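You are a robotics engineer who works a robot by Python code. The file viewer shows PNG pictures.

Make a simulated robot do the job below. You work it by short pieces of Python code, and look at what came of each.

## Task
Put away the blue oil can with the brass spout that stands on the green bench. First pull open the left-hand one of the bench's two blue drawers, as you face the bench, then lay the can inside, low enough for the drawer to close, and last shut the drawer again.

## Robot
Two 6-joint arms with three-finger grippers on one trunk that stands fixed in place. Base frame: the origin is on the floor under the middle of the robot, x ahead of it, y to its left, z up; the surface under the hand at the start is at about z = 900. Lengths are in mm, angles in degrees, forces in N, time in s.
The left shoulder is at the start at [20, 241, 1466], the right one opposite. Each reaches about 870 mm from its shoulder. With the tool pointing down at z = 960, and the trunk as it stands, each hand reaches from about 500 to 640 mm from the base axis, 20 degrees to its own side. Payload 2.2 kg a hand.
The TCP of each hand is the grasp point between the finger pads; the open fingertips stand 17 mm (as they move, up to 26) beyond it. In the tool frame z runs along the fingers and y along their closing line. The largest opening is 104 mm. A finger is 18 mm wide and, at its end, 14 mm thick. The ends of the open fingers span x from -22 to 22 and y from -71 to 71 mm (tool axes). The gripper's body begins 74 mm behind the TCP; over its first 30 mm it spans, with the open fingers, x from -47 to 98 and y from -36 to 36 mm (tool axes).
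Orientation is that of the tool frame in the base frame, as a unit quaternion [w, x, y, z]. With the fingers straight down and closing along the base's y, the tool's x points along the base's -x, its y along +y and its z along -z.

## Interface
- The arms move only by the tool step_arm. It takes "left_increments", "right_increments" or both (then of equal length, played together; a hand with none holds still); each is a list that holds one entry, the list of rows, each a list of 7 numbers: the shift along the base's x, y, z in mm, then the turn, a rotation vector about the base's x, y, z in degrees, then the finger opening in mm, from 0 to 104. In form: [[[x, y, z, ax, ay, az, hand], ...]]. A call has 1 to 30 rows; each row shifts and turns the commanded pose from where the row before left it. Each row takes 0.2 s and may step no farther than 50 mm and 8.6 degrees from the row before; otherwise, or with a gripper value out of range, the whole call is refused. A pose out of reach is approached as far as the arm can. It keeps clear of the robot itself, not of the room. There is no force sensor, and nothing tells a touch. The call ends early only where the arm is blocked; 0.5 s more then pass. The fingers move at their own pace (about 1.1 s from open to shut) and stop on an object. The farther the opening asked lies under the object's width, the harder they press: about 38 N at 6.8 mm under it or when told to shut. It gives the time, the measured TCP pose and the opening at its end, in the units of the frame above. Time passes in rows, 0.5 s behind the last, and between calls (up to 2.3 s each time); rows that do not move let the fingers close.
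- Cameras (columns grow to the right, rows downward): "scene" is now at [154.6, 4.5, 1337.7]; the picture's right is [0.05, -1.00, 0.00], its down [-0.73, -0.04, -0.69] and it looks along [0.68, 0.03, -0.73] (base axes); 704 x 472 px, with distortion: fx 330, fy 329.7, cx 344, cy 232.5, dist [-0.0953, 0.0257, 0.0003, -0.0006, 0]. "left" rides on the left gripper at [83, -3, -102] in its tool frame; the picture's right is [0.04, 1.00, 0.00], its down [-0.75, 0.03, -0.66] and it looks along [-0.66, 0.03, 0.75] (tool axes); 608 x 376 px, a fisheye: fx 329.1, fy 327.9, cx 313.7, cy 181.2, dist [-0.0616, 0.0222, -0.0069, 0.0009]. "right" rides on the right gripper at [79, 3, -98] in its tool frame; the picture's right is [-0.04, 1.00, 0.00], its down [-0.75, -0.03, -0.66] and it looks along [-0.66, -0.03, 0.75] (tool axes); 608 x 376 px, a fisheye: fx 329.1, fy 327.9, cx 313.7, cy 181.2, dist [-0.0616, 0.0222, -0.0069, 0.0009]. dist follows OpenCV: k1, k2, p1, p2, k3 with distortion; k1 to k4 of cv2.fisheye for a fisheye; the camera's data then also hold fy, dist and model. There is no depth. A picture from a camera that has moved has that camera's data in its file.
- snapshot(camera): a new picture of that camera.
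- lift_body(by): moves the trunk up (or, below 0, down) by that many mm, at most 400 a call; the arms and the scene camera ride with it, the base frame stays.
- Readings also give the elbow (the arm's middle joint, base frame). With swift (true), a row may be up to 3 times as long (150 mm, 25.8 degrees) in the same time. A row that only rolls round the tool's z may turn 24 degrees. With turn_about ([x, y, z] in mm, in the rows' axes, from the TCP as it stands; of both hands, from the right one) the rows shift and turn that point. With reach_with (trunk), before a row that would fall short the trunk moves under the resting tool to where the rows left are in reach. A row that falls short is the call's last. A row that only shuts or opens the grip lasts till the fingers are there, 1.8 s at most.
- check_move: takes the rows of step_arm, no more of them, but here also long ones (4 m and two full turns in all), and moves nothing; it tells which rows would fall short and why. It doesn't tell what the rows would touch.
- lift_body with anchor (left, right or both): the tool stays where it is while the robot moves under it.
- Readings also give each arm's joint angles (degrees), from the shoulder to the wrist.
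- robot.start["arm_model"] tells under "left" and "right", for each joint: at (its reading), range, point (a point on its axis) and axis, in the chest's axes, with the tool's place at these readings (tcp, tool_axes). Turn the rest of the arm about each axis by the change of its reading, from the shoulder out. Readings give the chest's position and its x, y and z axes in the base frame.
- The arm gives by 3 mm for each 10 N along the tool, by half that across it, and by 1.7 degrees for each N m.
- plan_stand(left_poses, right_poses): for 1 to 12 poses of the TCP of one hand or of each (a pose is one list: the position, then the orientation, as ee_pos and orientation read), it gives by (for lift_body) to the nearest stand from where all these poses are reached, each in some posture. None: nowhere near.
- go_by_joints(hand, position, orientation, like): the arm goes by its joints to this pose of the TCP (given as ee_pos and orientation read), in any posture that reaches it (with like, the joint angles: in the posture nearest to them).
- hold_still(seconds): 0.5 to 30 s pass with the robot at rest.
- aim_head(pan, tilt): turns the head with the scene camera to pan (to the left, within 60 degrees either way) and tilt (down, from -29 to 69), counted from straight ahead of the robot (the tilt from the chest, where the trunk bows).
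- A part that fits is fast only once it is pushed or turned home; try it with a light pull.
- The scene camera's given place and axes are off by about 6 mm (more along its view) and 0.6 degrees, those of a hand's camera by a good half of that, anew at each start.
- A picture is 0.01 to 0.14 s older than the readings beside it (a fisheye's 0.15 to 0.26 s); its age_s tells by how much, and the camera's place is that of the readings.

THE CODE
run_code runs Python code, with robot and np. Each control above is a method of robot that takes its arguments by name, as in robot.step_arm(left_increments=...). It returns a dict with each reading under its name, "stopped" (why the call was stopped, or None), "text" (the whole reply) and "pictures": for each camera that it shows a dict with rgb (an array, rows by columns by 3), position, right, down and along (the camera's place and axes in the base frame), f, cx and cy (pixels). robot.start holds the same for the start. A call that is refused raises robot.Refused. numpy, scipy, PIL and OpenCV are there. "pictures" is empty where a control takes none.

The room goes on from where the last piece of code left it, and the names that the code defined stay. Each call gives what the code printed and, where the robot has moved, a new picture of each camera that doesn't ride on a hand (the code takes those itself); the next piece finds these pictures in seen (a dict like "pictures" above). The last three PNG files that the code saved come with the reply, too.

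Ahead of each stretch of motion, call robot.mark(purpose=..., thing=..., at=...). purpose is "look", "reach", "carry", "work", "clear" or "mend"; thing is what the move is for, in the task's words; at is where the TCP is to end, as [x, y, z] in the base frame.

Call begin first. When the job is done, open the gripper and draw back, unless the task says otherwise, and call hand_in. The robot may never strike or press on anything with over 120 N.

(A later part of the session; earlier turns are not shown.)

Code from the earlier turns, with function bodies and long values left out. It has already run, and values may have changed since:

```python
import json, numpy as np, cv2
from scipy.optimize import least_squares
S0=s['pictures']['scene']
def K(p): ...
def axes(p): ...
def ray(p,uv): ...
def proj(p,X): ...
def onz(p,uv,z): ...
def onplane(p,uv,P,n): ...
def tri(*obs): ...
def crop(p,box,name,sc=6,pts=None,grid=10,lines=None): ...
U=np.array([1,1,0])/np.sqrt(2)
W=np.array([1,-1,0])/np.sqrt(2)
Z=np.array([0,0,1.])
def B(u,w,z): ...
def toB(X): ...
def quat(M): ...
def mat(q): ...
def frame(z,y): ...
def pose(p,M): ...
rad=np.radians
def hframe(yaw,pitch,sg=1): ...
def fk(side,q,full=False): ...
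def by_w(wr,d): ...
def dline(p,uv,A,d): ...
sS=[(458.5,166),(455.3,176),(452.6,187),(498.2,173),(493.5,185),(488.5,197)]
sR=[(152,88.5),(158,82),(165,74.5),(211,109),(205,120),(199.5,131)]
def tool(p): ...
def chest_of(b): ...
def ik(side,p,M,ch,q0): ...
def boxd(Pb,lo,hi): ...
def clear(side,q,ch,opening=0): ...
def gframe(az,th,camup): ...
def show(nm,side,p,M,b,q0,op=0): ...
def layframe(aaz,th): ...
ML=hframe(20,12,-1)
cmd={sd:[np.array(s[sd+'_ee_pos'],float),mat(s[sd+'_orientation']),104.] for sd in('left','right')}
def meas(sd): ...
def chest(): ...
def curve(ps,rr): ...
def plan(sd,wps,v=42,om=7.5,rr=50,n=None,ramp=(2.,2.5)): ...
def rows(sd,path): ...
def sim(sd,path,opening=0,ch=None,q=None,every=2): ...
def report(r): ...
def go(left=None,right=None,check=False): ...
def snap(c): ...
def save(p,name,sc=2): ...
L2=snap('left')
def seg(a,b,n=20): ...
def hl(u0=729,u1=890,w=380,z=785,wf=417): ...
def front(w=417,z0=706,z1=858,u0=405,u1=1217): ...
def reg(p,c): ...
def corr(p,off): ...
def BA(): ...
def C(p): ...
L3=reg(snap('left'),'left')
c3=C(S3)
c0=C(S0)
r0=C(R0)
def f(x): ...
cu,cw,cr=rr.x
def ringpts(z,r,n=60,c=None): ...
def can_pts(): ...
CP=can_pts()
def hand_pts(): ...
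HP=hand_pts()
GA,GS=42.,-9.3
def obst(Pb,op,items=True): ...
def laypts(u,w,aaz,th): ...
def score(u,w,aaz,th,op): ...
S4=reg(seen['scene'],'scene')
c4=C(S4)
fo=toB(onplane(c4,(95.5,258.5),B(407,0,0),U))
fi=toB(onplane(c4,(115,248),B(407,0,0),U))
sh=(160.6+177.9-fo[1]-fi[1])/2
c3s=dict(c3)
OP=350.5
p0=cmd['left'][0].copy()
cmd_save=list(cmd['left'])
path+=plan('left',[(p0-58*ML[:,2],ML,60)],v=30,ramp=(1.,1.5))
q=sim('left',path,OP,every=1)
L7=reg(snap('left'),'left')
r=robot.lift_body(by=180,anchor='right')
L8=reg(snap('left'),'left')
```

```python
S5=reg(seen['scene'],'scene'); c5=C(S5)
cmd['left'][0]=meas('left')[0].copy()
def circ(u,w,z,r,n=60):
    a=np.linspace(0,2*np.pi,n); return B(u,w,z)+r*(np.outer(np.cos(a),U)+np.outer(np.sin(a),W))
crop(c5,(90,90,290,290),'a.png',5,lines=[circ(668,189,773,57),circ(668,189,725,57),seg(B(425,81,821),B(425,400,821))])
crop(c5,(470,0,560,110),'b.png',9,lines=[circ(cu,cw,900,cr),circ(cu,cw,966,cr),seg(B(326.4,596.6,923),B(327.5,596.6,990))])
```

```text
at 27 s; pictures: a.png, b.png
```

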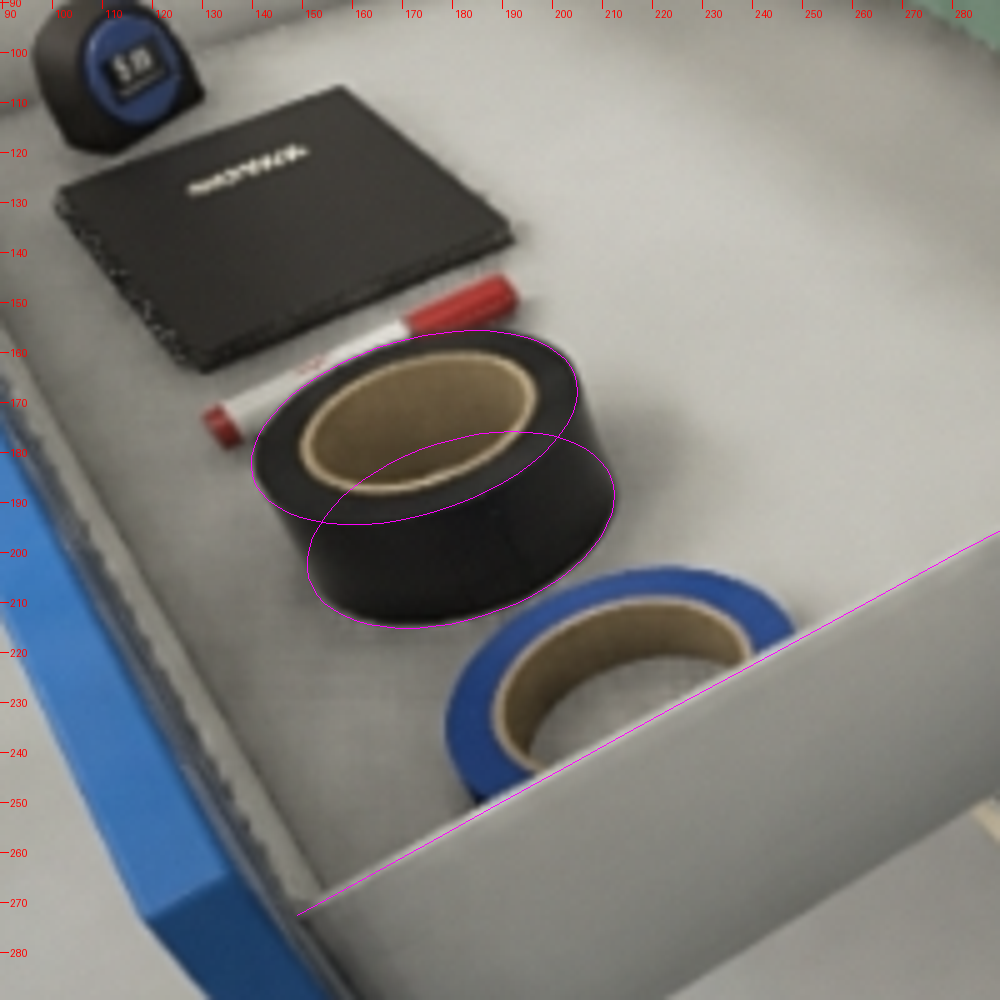

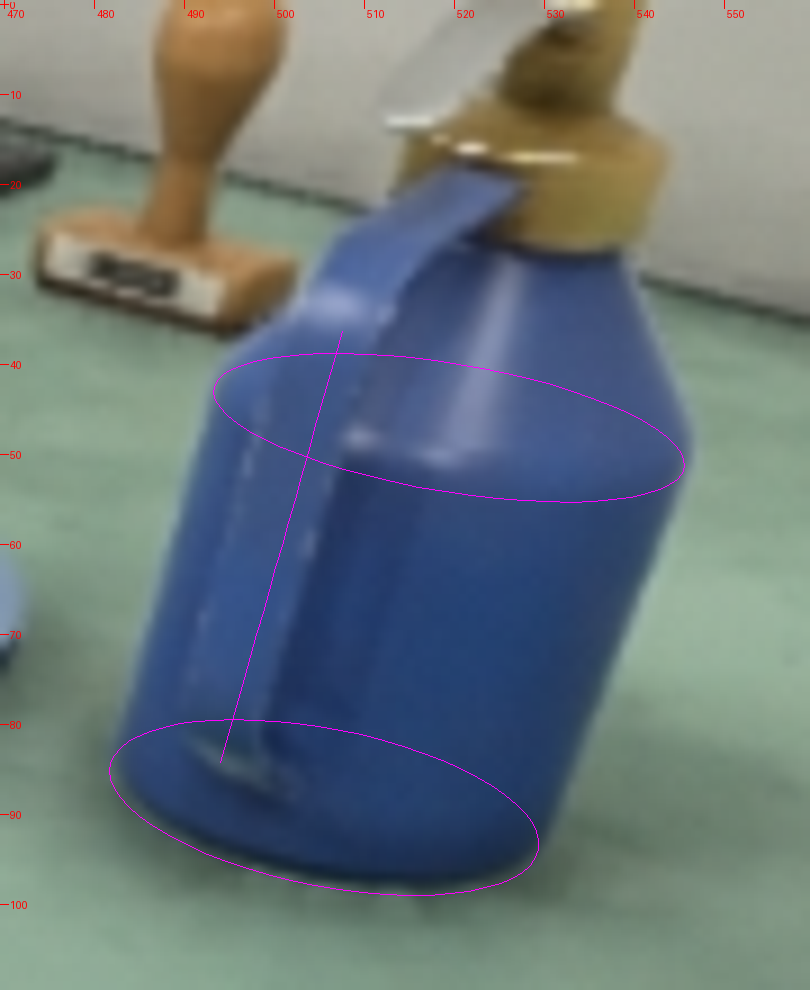

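```python
for zt in (745,750,755):
    q=toB(np.array([onz(c5,uv,zt) for uv in[(178.5,235),(185,218.5),(200,208),(222,203),(240,207),(248,215)]]))
    rr=least_squares(lambda x:np.hypot(q[:,0]-x[0],q[:,1]-x[1])-x[2],[q[:,0].mean()-30,q[:,1].mean(),50])
    q=toB(np.array([onz(c5,uv,zt) for uv in[(189,232),(195,219.5),(207,211.7),(222,209.3),(235,213.5),(239,220),(193,241)]]))
    r2=least_squares(lambda x:np.hypot(q[:,0]-x[0],q[:,1]-x[1])-x[2],[q[:,0].mean()-30,q[:,1].mean(),50]); print(zt,rr.x,r2.x)
print('marker',toB(onz(c5,(133,175),734)),toB(onz(c5,(192,148),734)))
ZF=725.
def obst(Pb):
    wf=59; d={}
    d['side']=boxd(Pb,np.array([423,wf,720]),np.array([428,wf+537,822]))
    d['front']=boxd(Pb,np.array([407,wf,709]),np.array([1215,wf+24,859]))
    d['bench']=boxd(Pb,np.array([-500,396,858]),np.array([1300,1070,901]))
    for nm,(u,w,r_,z) in {'roll':(668,189,57,773),'blue':(528,200,56,750)}.items():
        dr=np.maximum(np.hypot(Pb[:,0]-u,Pb[:,1]-w)-r_,0); d[nm]=np.hypot(dr,np.maximum(Pb[:,2]-z,0))
    d['book']=boxd(Pb,np.array([848,130,724]),np.array([1060,293,737]))
    d['marker']=boxd(Pb,np.array([765,135,724]),np.array([805,280,744]))
    return {k:round(float(v.min()),1) for k,v in d.items()}
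def laypts(u,w,aaz,th,dz=0):
    a=np.array([np.cos(rad(aaz)),np.sin(rad(aaz)),0]); sd=np.cross(Z,a); T=B(u,w,ZF+38.3+dz)
    can=T+np.outer(CP[:,0]-GA,a)+np.outer(CP[:,1]-GS,sd)+np.outer(CP[:,2],Z)
    return toB(can),toB(T+HP@layframe(aaz,th).T)
def score(u,w,aaz,th,vertical=True):
    can,hand=laypts(u,w,aaz,th); allp=np.vstack([can,hand])
    if allp[allp[:,2]<822][:,0].min()<428: return -1,{}
    d=obst(allp)
    if vertical: d['bench']=min(d['bench'],396-allp[:,1].max())
    # the can must not lie over other things
    cc=can.copy();cc[:,2]=730; d2=obst(cc)
    for k in('roll','blue','book','marker'): d[k]=min(d[k],d2[k])
    return min(d.values()),d
for vert in(True,False):
    out=[]
    for aaz in range(165,281,10):
        best=max((score(u,w,aaz,20,vert)[0],u,w) for u in range(500,760,10) for w in range(280,400,4))
        out.append('%d:%.0f(%d,%d)'%(aaz,*best))
    print(vert,' '.join(out))
```

```text
745 [526.  190.9  56.2] [525.3 191.3  40.2]
750 [520.5 189.7  55.5] [519.8 190.1  39.6]
755 [515.  188.5  54.7] [514.3 188.9  39.1]
marker [785.1 135.9 734. ] [793.3 267.6 734. ]
True 165:3(710,332) 175:1(720,328) 185:4(630,324) 195:2(680,324) 205:0(750,312) 215:0(750,284) 225:-1(570,396) 235:-1(550,396) 245:-1(540,396) 255:-1(540,396) 265:-1(530,396) 275:-1(510,396)
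False 165:16(730,348) 175:16(640,344) 185:17(650,340) 195:16(680,340) 205:20(630,336) 215:20(630,336) 225:18(600,328) 235:13(610,320) 245:11(620,316) 255:11(620,308) 265:10(620,300) 275:8(630,296)
at 27 s; pictures: none, as the robot has not moved
```

```python
reg(L8,'left')
print('corner bottom',toB(tri((C(L2),(262.3,240.5)),(C(L8),(312.5,124)),(C(S0),(180.5,99)))[0]),'top',toB(tri((C(L2),(249,242.5)),(C(L8),(300,126)),(C(S0),(175.5,89)))[0]))
for p,uvs in((C(L3),[(150,140),(165,165),(183,195)]),(C(L2),[(161,0),(178,60),(200,128)])):
    print('top edge',[toB(onz(p,uv,900)) for uv in uvs])
print('edge',[toB(onz(C(S0),uv,900)) for uv in [(240,140),(330,209),(360,232.5),(449,302)]])
def dense_hand(gap=104):
    out=[];h=gap/2
    prof=[(17,h,h+14),(5,h,h+16),(-13,h,h+22),(-25,h-4,h+14),(-37,h-8,h+12),(-45,h-10,h+12),(-60,28,45),(-74,18,36)]
    for z,y0,y1 in prof:
        for y in(y0,(y0+y1)/2,y1):
            out+=[[x,y,z] for x in(-22,-11,0,11,22)]+[[x,-y,z] for x in(-9,0,9)]
    for z in(-74,-90,-110,-130): out+=[[x,y,z] for x in(-47,-24,0,24,47) for y in(-36,-18,0,18,36)]
    for z in(-80,-100,-125): out+=[[x,y,z] for x in(65,82,100) for y in(-18,0,18)]
    return np.array(out,float)
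DH=dense_hand()
def can_world(base,saz,pts=None):
    sd=np.array([np.cos(rad(saz)),np.sin(rad(saz)),0]); pts=CP if pts is None else pts
    return base+np.outer(pts[:,0],Z)+np.outer(pts[:,1],sd)+np.outer(pts[:,2],np.cross(Z,sd))
from scipy.spatial import cKDTree
can0=B(cu,cw,901); saz0=-42.2
s0=np.array([np.cos(rad(saz0)),np.sin(rad(saz0)),0])
THR=38; MRg=gframe(saz0+90,THR,0)
GR=can0+GS*s0+46*Z-6*MRg[:,2]
preR=GR-62*MRg[:,2]
print(toB(GR),toB(preR))
pathR=plan('right',[(B(280,642,1150),gframe(45,34,0),104),(preR,MRg,104)],rr=70)
SET=np.array([625,-40,901.]); THL=20; MLg=gframe(-90,THL,1)
GL=SET+[GS,0,GA]-3*MLg[:,2]
pathL=plan('left',[(GL-160*MLg[:,2],MLg,104)])
n=max(len(pathL),len(pathR)); print(len(pathL),len(pathR))
pathR=plan('right',[(B(280,642,1150),gframe(45,34,0),104),(preR,MRg,104)],rr=70,n=n)
pathL=plan('left',[(GL-160*MLg[:,2],MLg,104)],n=n)
tree=cKDTree(can_world(can0,saz0))
print([round(tree.query(p+DH@M.T)[0].min()) for p,M,g in pathR],[round((p+DH@M.T)[:,2].min()) for p,M,g in pathR])
print([round((p+DH@M.T)[:,2].min()) for p,M,g in pathL])
q=sim('right',pathR,OP); sim('left',pathL,OP)
q=sim('right',[[GR,MRg,104]],OP,q=q); print((GR+DH@MRg.T)[:,2].min())
go(pathL,pathR,check=True)
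```

```text
corner bottom [1292.8  402.8  866.1] top [1297.5  403.2  897.5]
top edge [array([845.9, 409.3, 900. ]), array([880.9, 409.6, 900. ]), array([931.6, 408.2, 900. ])]
top edge [array([745.8, 408. , 900. ]), array([811.6, 406.3, 900. ]), array([907.1, 400.9, 900. ])]
edge [array([843.1, 399. , 900. ]), array([488.1, 400.3, 900. ]), array([402.3, 399.9, 900. ]), array([202.2, 399.6, 900. ])]
[324.5 644.6 950.7] [275.7 647.  988.9]
15 9
[91, 81, 70, 62, 55, 48, 43, 37, 34, 35, 33, 22, 21, 20, 20] [1136, 1132, 1127, 1122, 1113, 1099, 1083, 1065, 1047, 1028, 1010, 991, 974, 963, 959]
[909, 911, 911, 913, 915, 918, 922, 928, 934, 941, 948, 957, 965, 970, 972]
right 0 [ 369.4  638.5 1182.3] e=0.0 [ 59.    8.9  79.4  43.  -85.5 -28.1] bench 120 drawer 378 d=547 g=104
right 2 [ 337.4  639.7 1170.7] e=0.0 [ 56.1  13.   83.2  47.7 -88.2 -28.4] bench 108 drawer 395 d=534 g=104
right 4 [ 303.5  641.2 1152.6] e=0.0 [ 52.6  17.8  86.4  53.3 -89.9 -29.2] bench 95 drawer 417 d=523 g=104
right 6 [ 284.   642.8 1119.5] e=0.0 [ 48.4  20.6  87.5  56.5 -89.1 -31.7] bench 80 drawer 423 d=519 g=104
right 8 [ 278.2  644.1 1081.1] e=0.0 [ 44.7  21.1  86.7  57.1 -86.9 -35. ] bench 65 drawer 401 d=522 g=104
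right 10 [ 277.1  645.3 1042.3] e=0.0 [ 41.7  20.7  84.7  56.9 -84.5 -38.9] bench 52 drawer 379 d=529 g=104
right 12 [ 276.1  646.5 1004.4] e=0.0 [ 39.3  20.2  82.   56.7 -82.1 -42.9] bench 41 drawer 358 d=538 g=104
right 14 [275.7 647.  988.9] e=0.0 [ 38.4  19.9  80.7  56.6 -81.1 -44.6] bench 38 drawer 351 d=543 g=104
left 0 [785.2 -15.8 978.7] e=0.0 [  3.5  61.8  71.6 141.3 -41.7   0.7] bench 512 drawer 211 d=571 g=61
left 2 [747.4  36.2 981.5] e=0.0 [  7.   59.4  79.9 120.9 -44.6  28.7] bench 465 drawer 184 d=545 g=67
left 4 [704.2  95.6 984.7] e=0.0 [ 15.5  51.6  84.3 101.5 -57.2  54.3] bench 410 drawer 161 d=530 g=74
left 6 [661.1 154.9 987.9] e=0.0 [ 24.8  40.9  84.4  89.7 -72.3  71.2] bench 354 drawer 150 d=530 g=81
left 8 [617.9 214.3 991.1] e=0.0 [ 32.8  29.8  80.5  82.6 -84.9  83.3] bench 296 drawer 152 d=543 g=88
left 10 [574.7 273.7 994.3] e=0.0 [ 39.8  19.5  72.9  78.4 -93.4  92.3] bench 237 drawer 131 d=567 g=95
left 12 [532.7 331.6 997.5] e=0.0 [ 46.3  10.8  61.5  76.6 -97.6  98.6] bench 179 drawer 116 d=598 g=101
left 14 [515.4 355.3 998.7] e=0.0 [ 49.2   7.5  55.3  76.5 -98.3 100.3] bench 155 drawer 119 d=613 g=104
right 0 [324.5 644.6 950.7] e=0.0 [ 41.4  13.1  70.2  50.9 -75.9 -50.3] bench 40 drawer 301 d=575 g=104
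921.1458115173344
every row is in reach
at 27 s; pictures: scene
```

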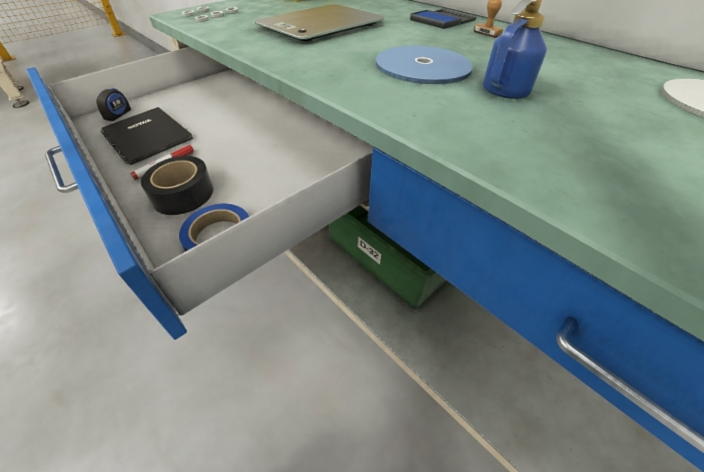

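```python
robot.mark(purpose='reach',thing='blue oil can',at=[float(v) for v in GR])
r=go(pathL,pathR)
R2=reg(snap('right'),'right'); L9=reg(snap('left'),'left')
def can_lines(base,saz,R=cr,ss=-57):
    sd=np.array([np.cos(rad(saz)),np.sin(rad(saz)),0]); nn=np.cross(Z,sd); a=np.linspace(0,2*np.pi,60)
    ring=lambda h,r_:base+h*Z+r_*(np.outer(np.cos(a),sd)+np.outer(np.sin(a),nn))
    ln=[ring(0,R),ring(67,R),seg(base+R*sd,base+R*sd+67*Z)]
    for k in(-7,7): ln.append(seg(base+ss*sd+k*nn+22*Z,base+ss*sd+k*nn+90*Z))
    return ln
crop(C(R2),(120,0,520,280),'a.png',3,lines=can_lines(can0,saz0),grid=20); save(L9,'b.png')
```

```text
t 30.9 stopped None chest [12.3, -0.7, 1243.1] bow 2.3
left B [ 513.1  355.4 1001.3] err B [-2.3  0.   2.6] rot [-0.1  0.1 -0.1] gap 103.3 q [49.1, 7.4, 0.0, 56.0, 76.6, -98.5, 100.9] elbow B [ 413.5   10.2 1032.7]
right B [272.7 646.5 991.6] err B [-2.9 -0.5  2.7] rot [ 0.2 -0.1  0.2] gap 103.9 q [38.4, 20.4, 0.0, 81.2, 57.1, -81.2, -44.4] elbow B [ -83.2  427.8 1000. ]
at 31 s; pictures: scene, a.png, b.png
```

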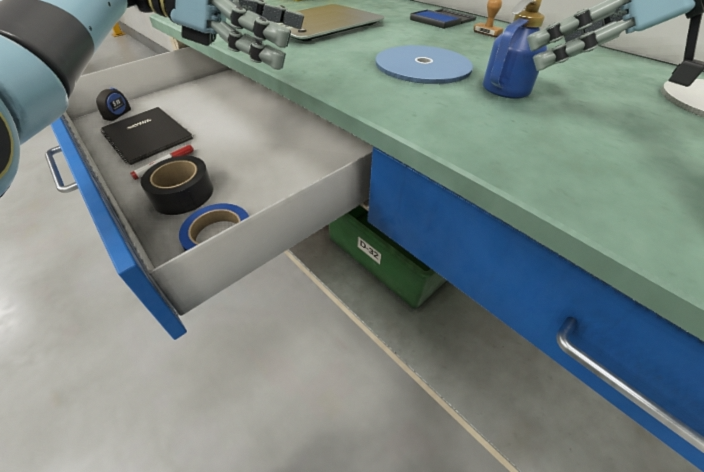

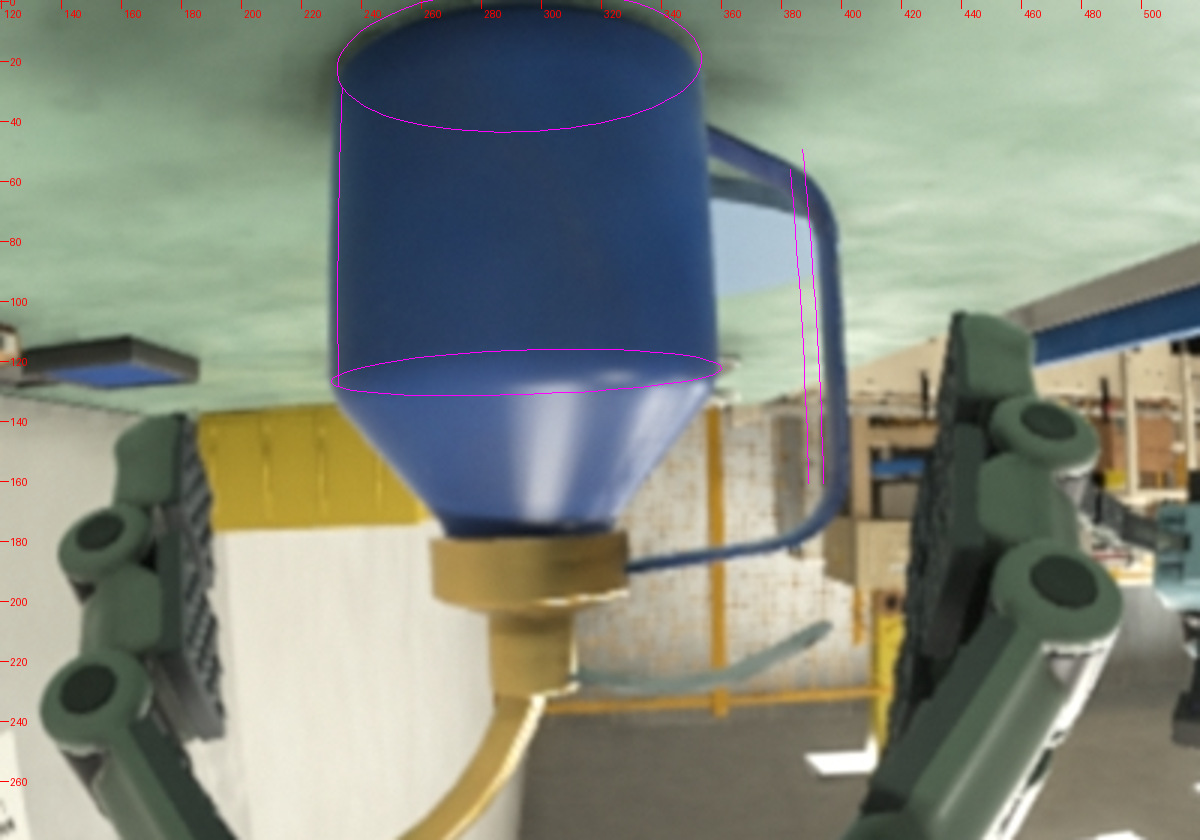

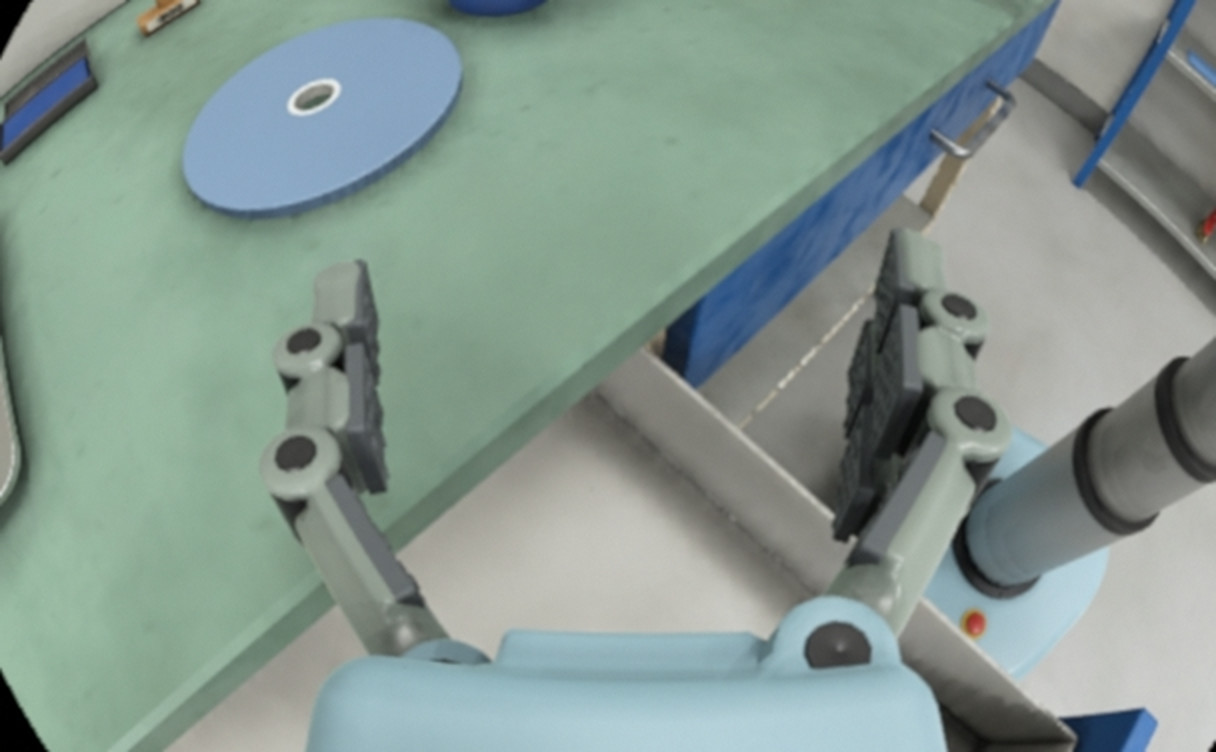

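```python
crop(R2,(340,20,480,230),'a.png',6)
crop(R2,(140,90,260,260),'b.png',7)
crop(L8,(280,0,400,140),'c.png',7)
g=R2['rgb'].astype(float)
for row in (85,100,110,128,140,150):
    print(row,'L',[int(v) for v in g[row,224:236].sum(1)],'R',[int(v) for v in g[row,353:364].sum(1)],'strap',[int(v) for v in g[row,388:408].sum(1)])
```

```text
85 L [489, 488, 491, 497, 483, 401, 314, 260, 232, 219, 208, 196] R [251, 263, 273, 315, 409, 500, 568, 572, 573, 570, 571] strap [595, 597, 602, 564, 459, 327, 258, 241, 227, 214, 269, 404, 494, 532, 544, 546, 545, 550, 561, 567]
100 L [482, 485, 491, 493, 481, 421, 318, 256, 235, 222, 212, 204] R [239, 248, 252, 272, 300, 389, 505, 553, 556, 550, 548] strap [614, 617, 615, 618, 581, 446, 310, 261, 240, 222, 220, 274, 408, 571, 650, 653, 636, 630, 616, 617]
110 L [540, 541, 550, 561, 546, 437, 328, 271, 243, 226, 216, 211] R [228, 240, 244, 257, 276, 329, 437, 496, 503, 502, 508] strap [581, 580, 587, 602, 599, 514, 350, 260, 242, 219, 209, 248, 336, 487, 632, 665, 658, 662, 667, 674]
128 L [527, 537, 535, 537, 529, 494, 410, 338, 299, 281, 268, 261] R [571, 535, 476, 419, 422, 504, 567, 587, 592, 591, 589] strap [607, 592, 583, 571, 570, 558, 481, 368, 281, 248, 231, 233, 245, 288, 431, 555, 585, 584, 579, 577]
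140 L [309, 313, 316, 313, 321, 324, 334, 340, 344, 348, 361, 381] R [462, 441, 387, 323, 295, 300, 345, 407, 428, 418, 416] strap [397, 422, 448, 466, 435, 353, 294, 305, 300, 271, 245, 239, 259, 247, 229, 286, 369, 414, 421, 421]
150 L [350, 336, 329, 334, 332, 346, 357, 366, 365, 367, 365, 364] R [507, 491, 431, 334, 294, 293, 325, 390, 460, 496, 502] strap [401, 427, 438, 443, 422, 363, 304, 296, 297, 283, 257, 235, 228, 225, 236, 281, 364, 427, 431, 427]
at 31 s; pictures: a.png, b.png, c.png
```

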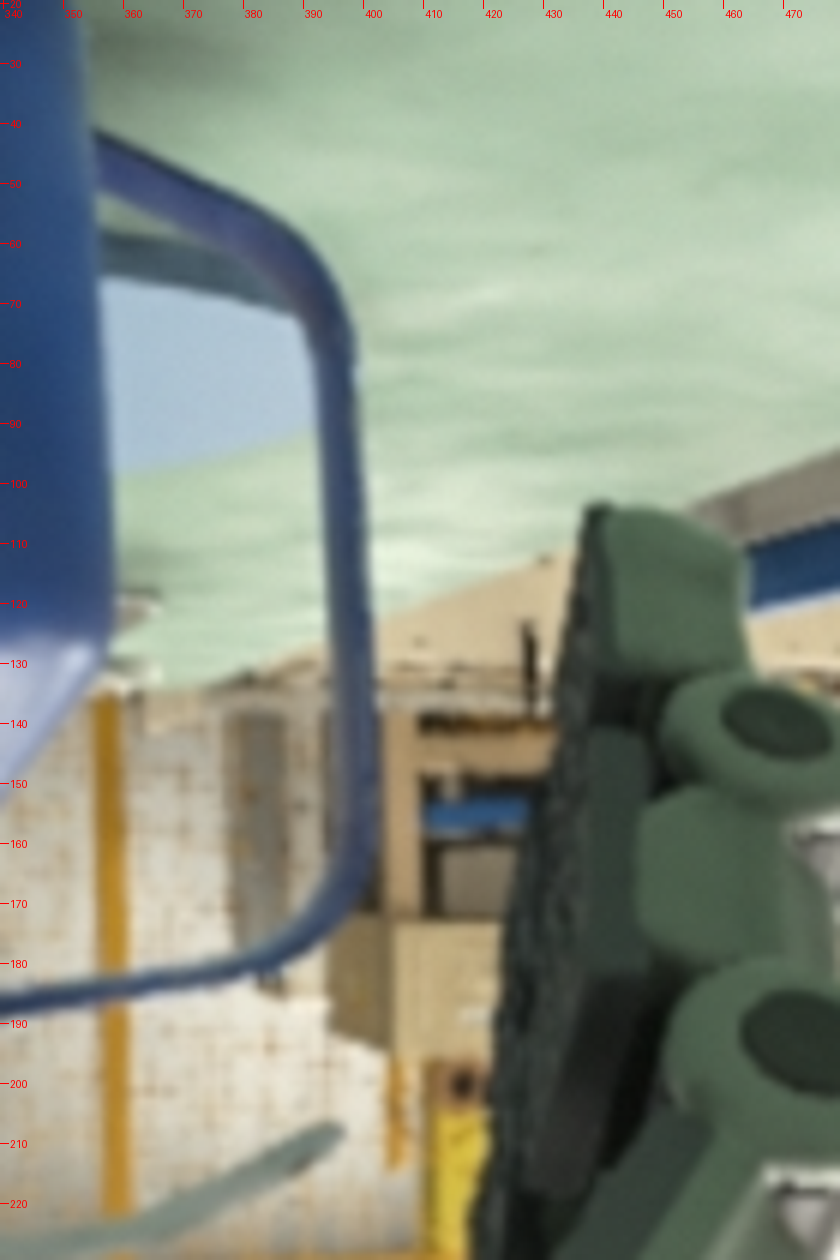

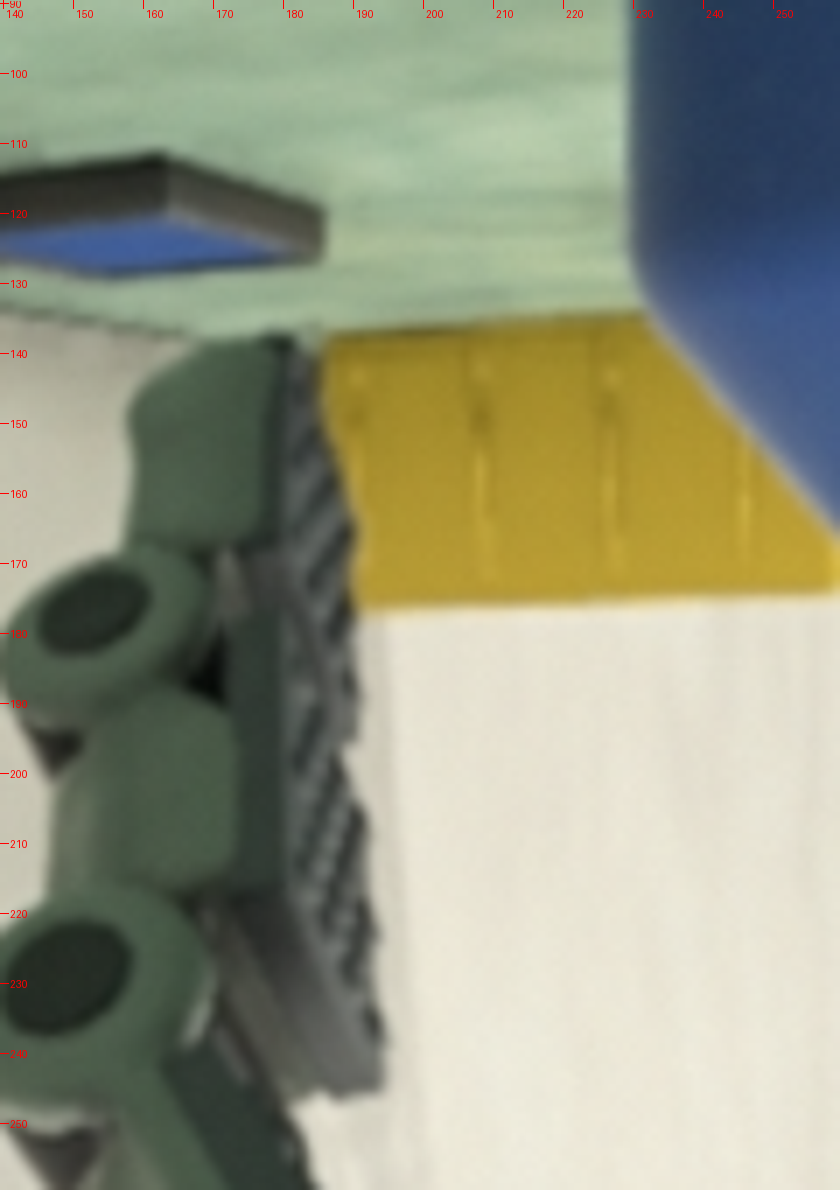

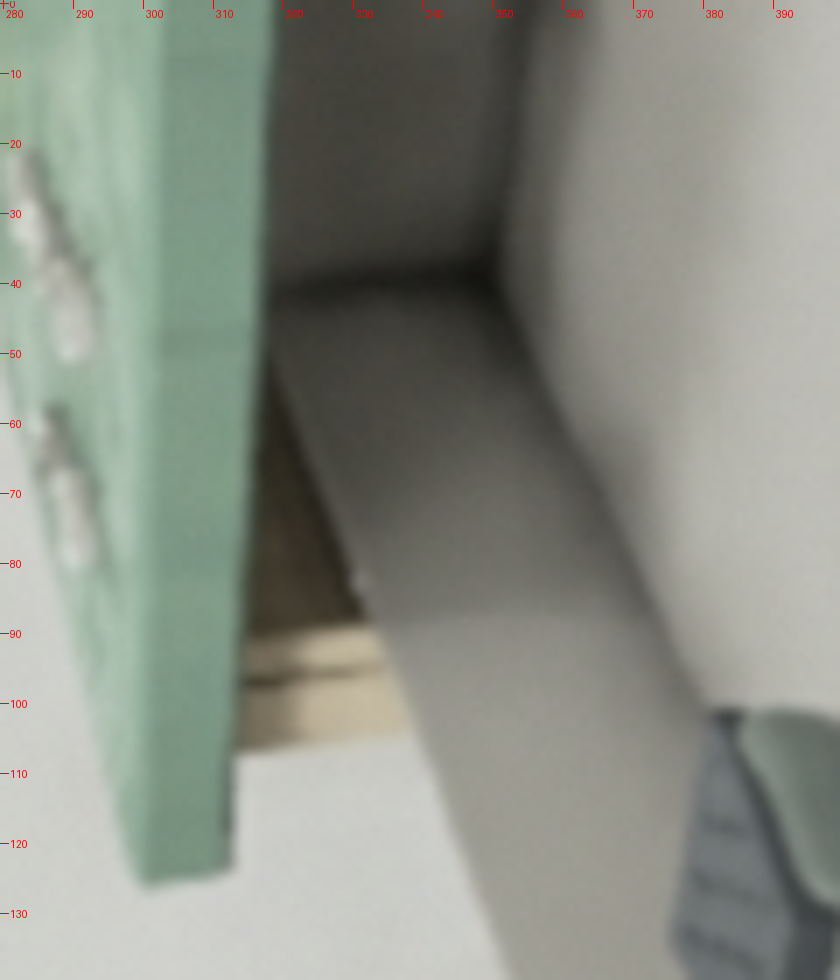

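```python
r2=C(R2); pR,MR=meas('right')
sR2=[(229.3,85),(229.5,100),(229.3,110),(357.1,85),(358.0,100),(358.6,110)]
sS5=[(490.3,50),(486.2,65),(482.5,79),(544.3,56),(538,73),(532,88)]
def f(x):
    A=B(x[0],x[1],900); return [(abs(dline(c0,uv,A,Z))-x[2])/2 for uv in sS]+[(abs(dline(r0,uv,A,Z))-x[2])/1.5 for uv in sR]+[(abs(dline(r2,uv,A,Z))-x[2])/.5 for uv in sR2]+[(abs(dline(c5,uv,A,Z))-x[2])/1.5 for uv in sS5]
rr=least_squares(f,[331,655,38]);print(rr.x,rr.fun)
cu,cw,cr=rr.x; can0=B(cu,cw,901); n0=np.cross(Z,s0)
for uv in[(398.6,85),(399.9,100),(400.9,110),(402,128),(403.2,150)]:
    X=onplane(r2,uv,can0-7*n0,n0); print('strap near edge s,h',round((X-can0)@s0,1),round(X[2]-901,1),'tool',(X-pR)@MR)
for uv in[(392.3,85),(393.3,100),(393.5,110)]:
    X=onplane(r2,uv,can0+7*n0,n0); print('strap far inner s,h',round((X-can0)@s0,1),round(X[2]-901,1))
print('body front tool',(can0+cr*s0+46*Z-pR)@MR)
for nm,uv,x in(('single tip',(181.5,138),9),('single tip far',(190.3,165),-9),('single distal base',(180,168),9),('single distal base far',(190.3,195),-9),('single mid base',(180,217),9),('single mid base far',(194.3,245),-9),('pair tip',(437,104),22),('pair distal base',(437,132),22),('pair mid base',(438,181),22)):
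    print(nm,(onplane(r2,uv,pR+x*MR[:,0],MR[:,0])-pR)@MR)
for nm,uv in(('shoulder',(293,126)),('cap bottom',(295,179)),('lever end',(396,208)),('strap lower corner',(392,62)),('strap link',(355,45))):
    X=onplane(r2,uv,can0-(cr if nm=='shoulder' else 20 if 'cap' in nm else 0)*n0,n0); print(nm,round((X-can0)@s0,1),round(X[2]-901,1))
```

```text
[329.9 654.1  38.4] [-0.2  0.  -0.5  0.3  0.3  0.2  0.  -0.  -0.1 -0.1 -0.3 -0.3 -0.  -0.4
 -0.1 -0.3 -0.2 -0.1  0.9  0.9  0.8  0.5  0.6  0.4]
strap near edge s,h -62.7 44.8 tool [ 5.6 52.2 67.5]
strap near edge s,h -62.8 54.1 tool [-1.7 52.3 61.8]
strap near edge s,h -63.0 60.1 tool [-6.5 52.5 58.1]
strap near edge s,h -63.1 70.9 tool [-15.   52.6  51.5]
strap near edge s,h -63.2 83.8 tool [-25.2  52.8  43.6]
strap far inner s,h -62.1 41.6
strap far inner s,h -62.0 51.5
strap far inner s,h -61.8 58.0
body front tool [  0.5 -48.9  72.1]
single tip [  9.  -59.8  13.2]
single tip far [ -9.  -60.9  15.4]
single distal base [  9.  -52.6  -9.6]
single distal base far [ -9.  -54.3  -6.7]
single mid base [  9.  -43.9 -36.8]
single mid base far [ -9.  -44.8 -35. ]
pair tip [22.  55.7 12.9]
pair distal base [22.  48.3 -9.6]
pair mid base [ 22.   40.1 -36.8]
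shoulder -2.4 71.7
cap bottom -1.0 98.1
lever end -59.8 118.8
strap lower corner -61.5 28.1
strap link -38.9 16.8
at 31 s; pictures: none, as the robot has not moved
```

```python
THR=35; MRg=gframe(saz0+90,THR,0)
Q=can0-15.7*s0+40*Z; GR=Q-21*MRg[:,2]
eR=meas('right')[0]-cmd['right'][0]
print(toB(GR),(GR+DH@MRg.T)[:,2].min())
path=plan('right',[(GR-22*MRg[:,2]-eR,MRg,104),(GR-eR,MRg,104)],v=16,rr=10,ramp=(1.,1.5))
q=sim('right',path,OP,every=1)
txt=robot.check_move(right_increments=[rows('right',path)])['text']; print(txt)
if 'every row' in txt and clear('right',q,chest())[0]>25:
    robot.mark(purpose='reach',thing='blue oil can',at=[float(v) for v in GR])
    r=go(right=path)
    R3=reg(snap('right'),'right')
    crop(C(R3),(120,0,520,320),'a.png',3,lines=can_lines(can0,saz0,cr,-63),grid=20)
```

```text
[312.  639.2 953. ] 917.0160156425565
right 0 [280.3 645.6 983.2] e=0.0 [ 38.1  19.3  80.1  56.5 -79.9 -45.4] bench 35 drawer 344 d=545 g=104
right 1 [289.6 642.8 971.8] e=0.0 [ 37.5  18.   78.6  56.6 -77.5 -47.1] bench 31 drawer 330 d=550 g=104
right 2 [299.8 640.6 961.2] e=0.0 [ 37.3  16.6  76.7  56.4 -75.4 -48.8] bench 29 drawer 318 d=556 g=104
right 3 [310.8 639.9 953.2] e=0.0 [ 38.   15.1  74.4  55.2 -74.4 -50.1] bench 29 drawer 306 d=563 g=104
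right 4 [314.9 639.7 950.3] e=0.0 [ 38.3  14.6  73.5  54.8 -74.  -50.6] bench 30 drawer 303 d=566 g=104
every row is in reach
t 32.3 stopped None chest [12.3, -0.7, 1243.1] bow 2.3
left B [ 513.   355.5 1001.3] err B [-2.4  0.1  2.6] rot [-0.1  0.1 -0.1] gap 103.3 q [49.1, 7.3, 0.0, 56.0, 76.5, -98.5, 100.9] elbow B [ 413.5   10.2 1032.7]
right B [314.9 640.4 953.3] err B [0.  0.6 3. ] rot [-0.3  0.1 -0.1] gap 103.9 q [38.7, 14.7, 0.0, 73.4, 54.7, -74.4, -50.5] elbow B [-54.4 412.4 993.7]
at 32 s; pictures: scene, a.png
```

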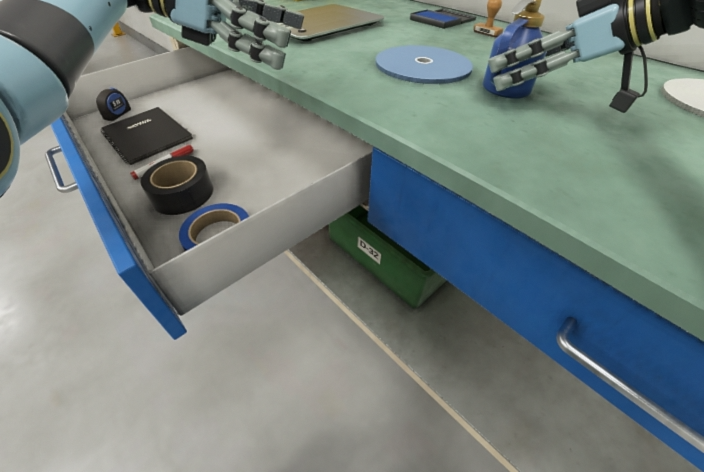

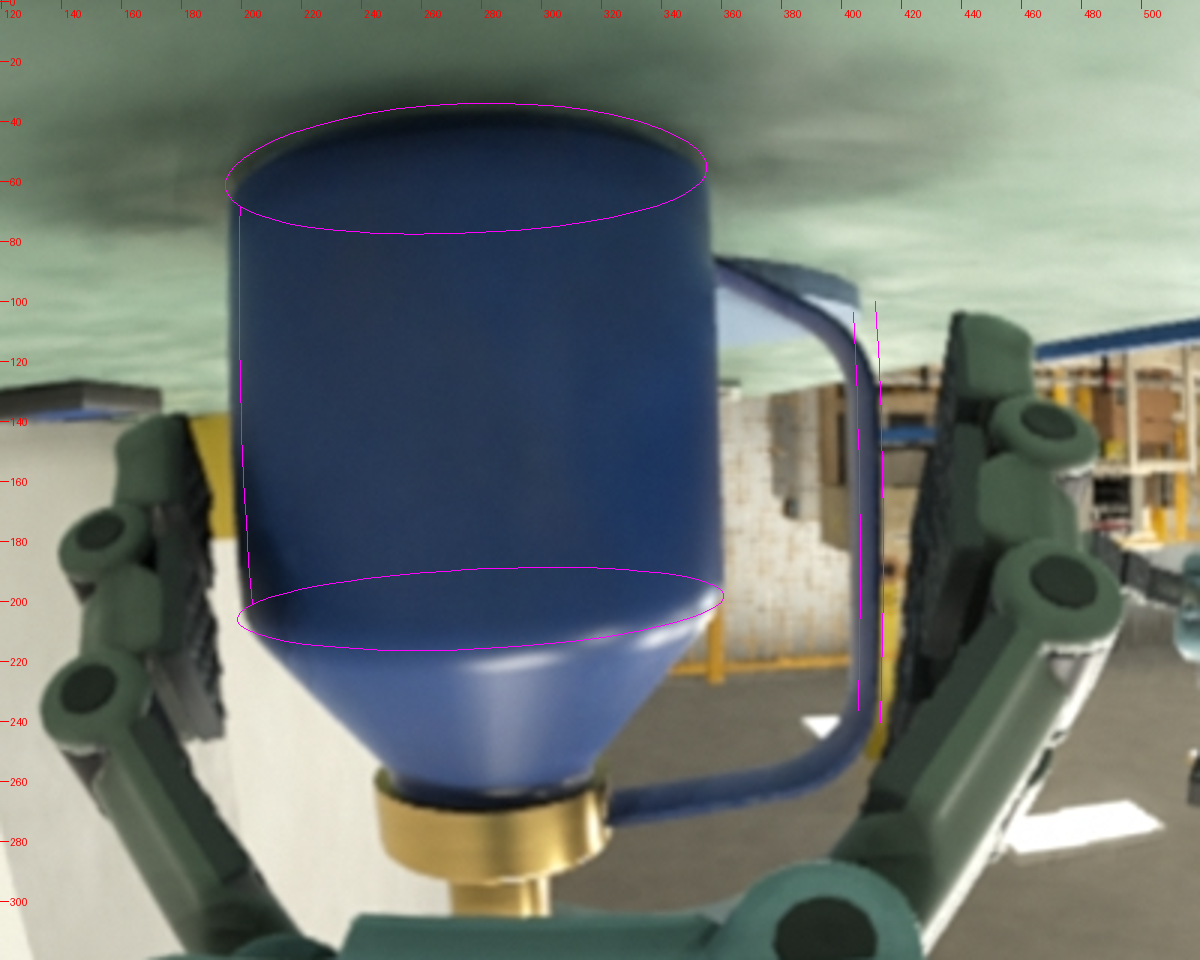

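```python
robot.mark(purpose='reach',thing='blue oil can',at=[float(v) for v in GR])
r=go(right=[[cmd['right'][0],MRg,80.]])
R4=reg(snap('right'),'right')
crop(C(R4),(120,0,520,320),'a.png',3,lines=can_lines(can0,saz0,cr,-63),grid=20)
```

```text
t 33.1 stopped None chest [12.0, -0.7, 1243.1] bow 2.3
left B [ 512.9  355.3 1001.5] err B [-2.5 -0.1  2.8] rot [-0.1  0.  -0.2] gap 103.3 q [49.1, 7.4, 0.0, 55.9, 76.6, -98.5, 100.9] elbow B [ 413.5   10.2 1032.7]
right B [313.2 639.4 952.4] err B [-1.7 -0.3  2.1] rot [ 0.2 -0.  -0.1] gap 94.9 q [38.6, 14.9, 0.0, 73.4, 55.2, -74.2, -50.4] elbow B [-53.7 411.7 991.1]
at 33 s; pictures: scene, a.png
```

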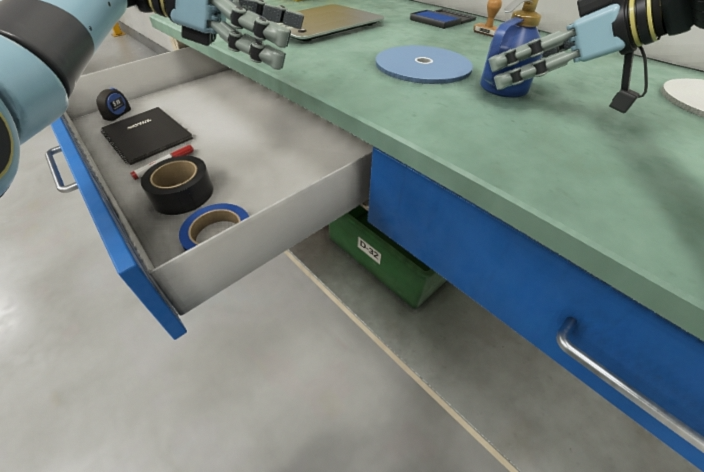

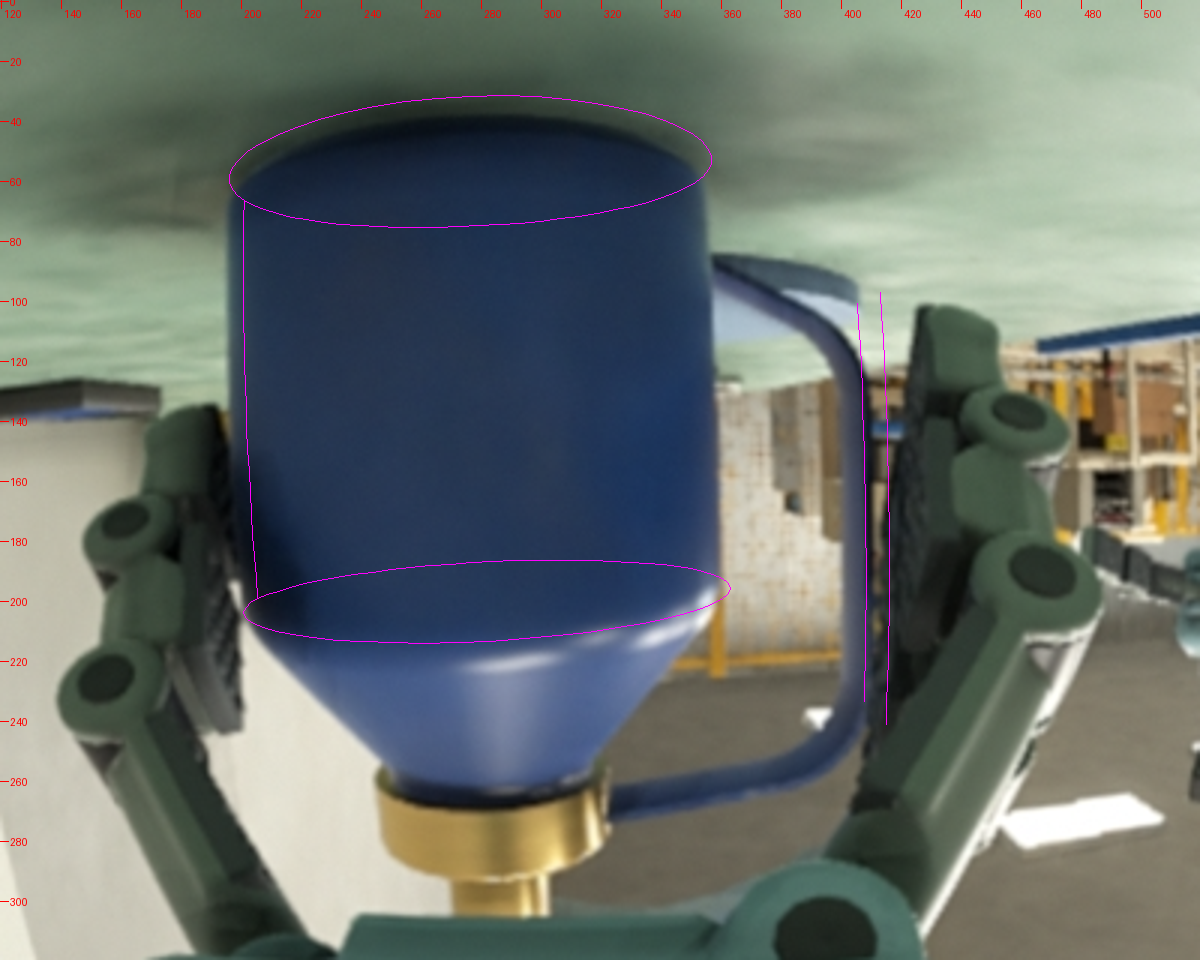

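```python
S6=reg(seen['scene'],'scene')
r=robot.hold_still(seconds=1.0); report(r)
R5=reg(snap('right'),'right'); S7=reg(snap('scene'),'scene')
def edges(p,rowsl,x0,x1):
    g=p['rgb'].astype(float); out=[]
    for row in rowsl:
        v=g[row-1:row+2,x0:x1].mean(0); v=v[:,1]; d=np.abs(np.diff(v)); k=d.argmax(); a,b=max(k-2,0),k+3
        out.append(round(x0+.5+(d[a:b]*np.arange(len(d))[a:b]).sum()/d[a:b].sum(),1))
    return out
for nm,p in(('R3',R3),('R4',R4),('R5',R5)):
    print(nm,edges(p,(80,100,115),188,205),edges(p,(110,120,150,170),350,368),edges(p,(140,160,200),394,406))
crop(C(R5),(120,0,520,320),'a.png',3,lines=can_lines(can0,saz0,cr,-63),grid=20)
crop(C(S7),(460,0,600,110),'b.png',7,lines=can_lines(can0,saz0,cr,-63))
```

```text
t 34.1 stopped None chest [12.1, -0.6, 1243.1] bow 2.3
left B [ 513.1  355.1 1001.4] err B [-2.3 -0.2  2.7] rot [-0.1  0.1 -0.1] gap 103.3 q [49.1, 7.4, 0.0, 56.0, 76.6, -98.5, 100.9] elbow B [ 413.5   10.2 1032.7]
right B [313.2 639.6 952.4] err B [-1.7 -0.1  2.1] rot [ 0.3 -0.   0.1] gap 94.2 q [38.6, 14.9, 0.0, 73.3, 55.3, -74.2, -50.5] elbow B [-53.7 411.7 991.1]
R3 [np.float64(195.8), np.float64(195.7), np.float64(195.8)] [np.float64(358.5), np.float64(358.6), np.float64(359.5), np.float64(360.4)] [np.float64(399.0), np.float64(401.3), np.float64(403.1)]
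R4 [np.float64(195.6), np.float64(195.5), np.float64(195.6)] [np.float64(357.1), np.float64(357.7), np.float64(359.5), np.float64(359.5)] [np.float64(398.9), np.float64(400.9), np.float64(400.5)]
R5 [np.float64(199.1), np.float64(199.0), np.float64(199.2)] [np.float64(357.5), np.float64(357.9), np.float64(359.2), np.float64(359.6)] [np.float64(396.4), np.float64(394.8), np.float64(396.4)]
at 34 s; pictures: scene, a.png, b.png
```

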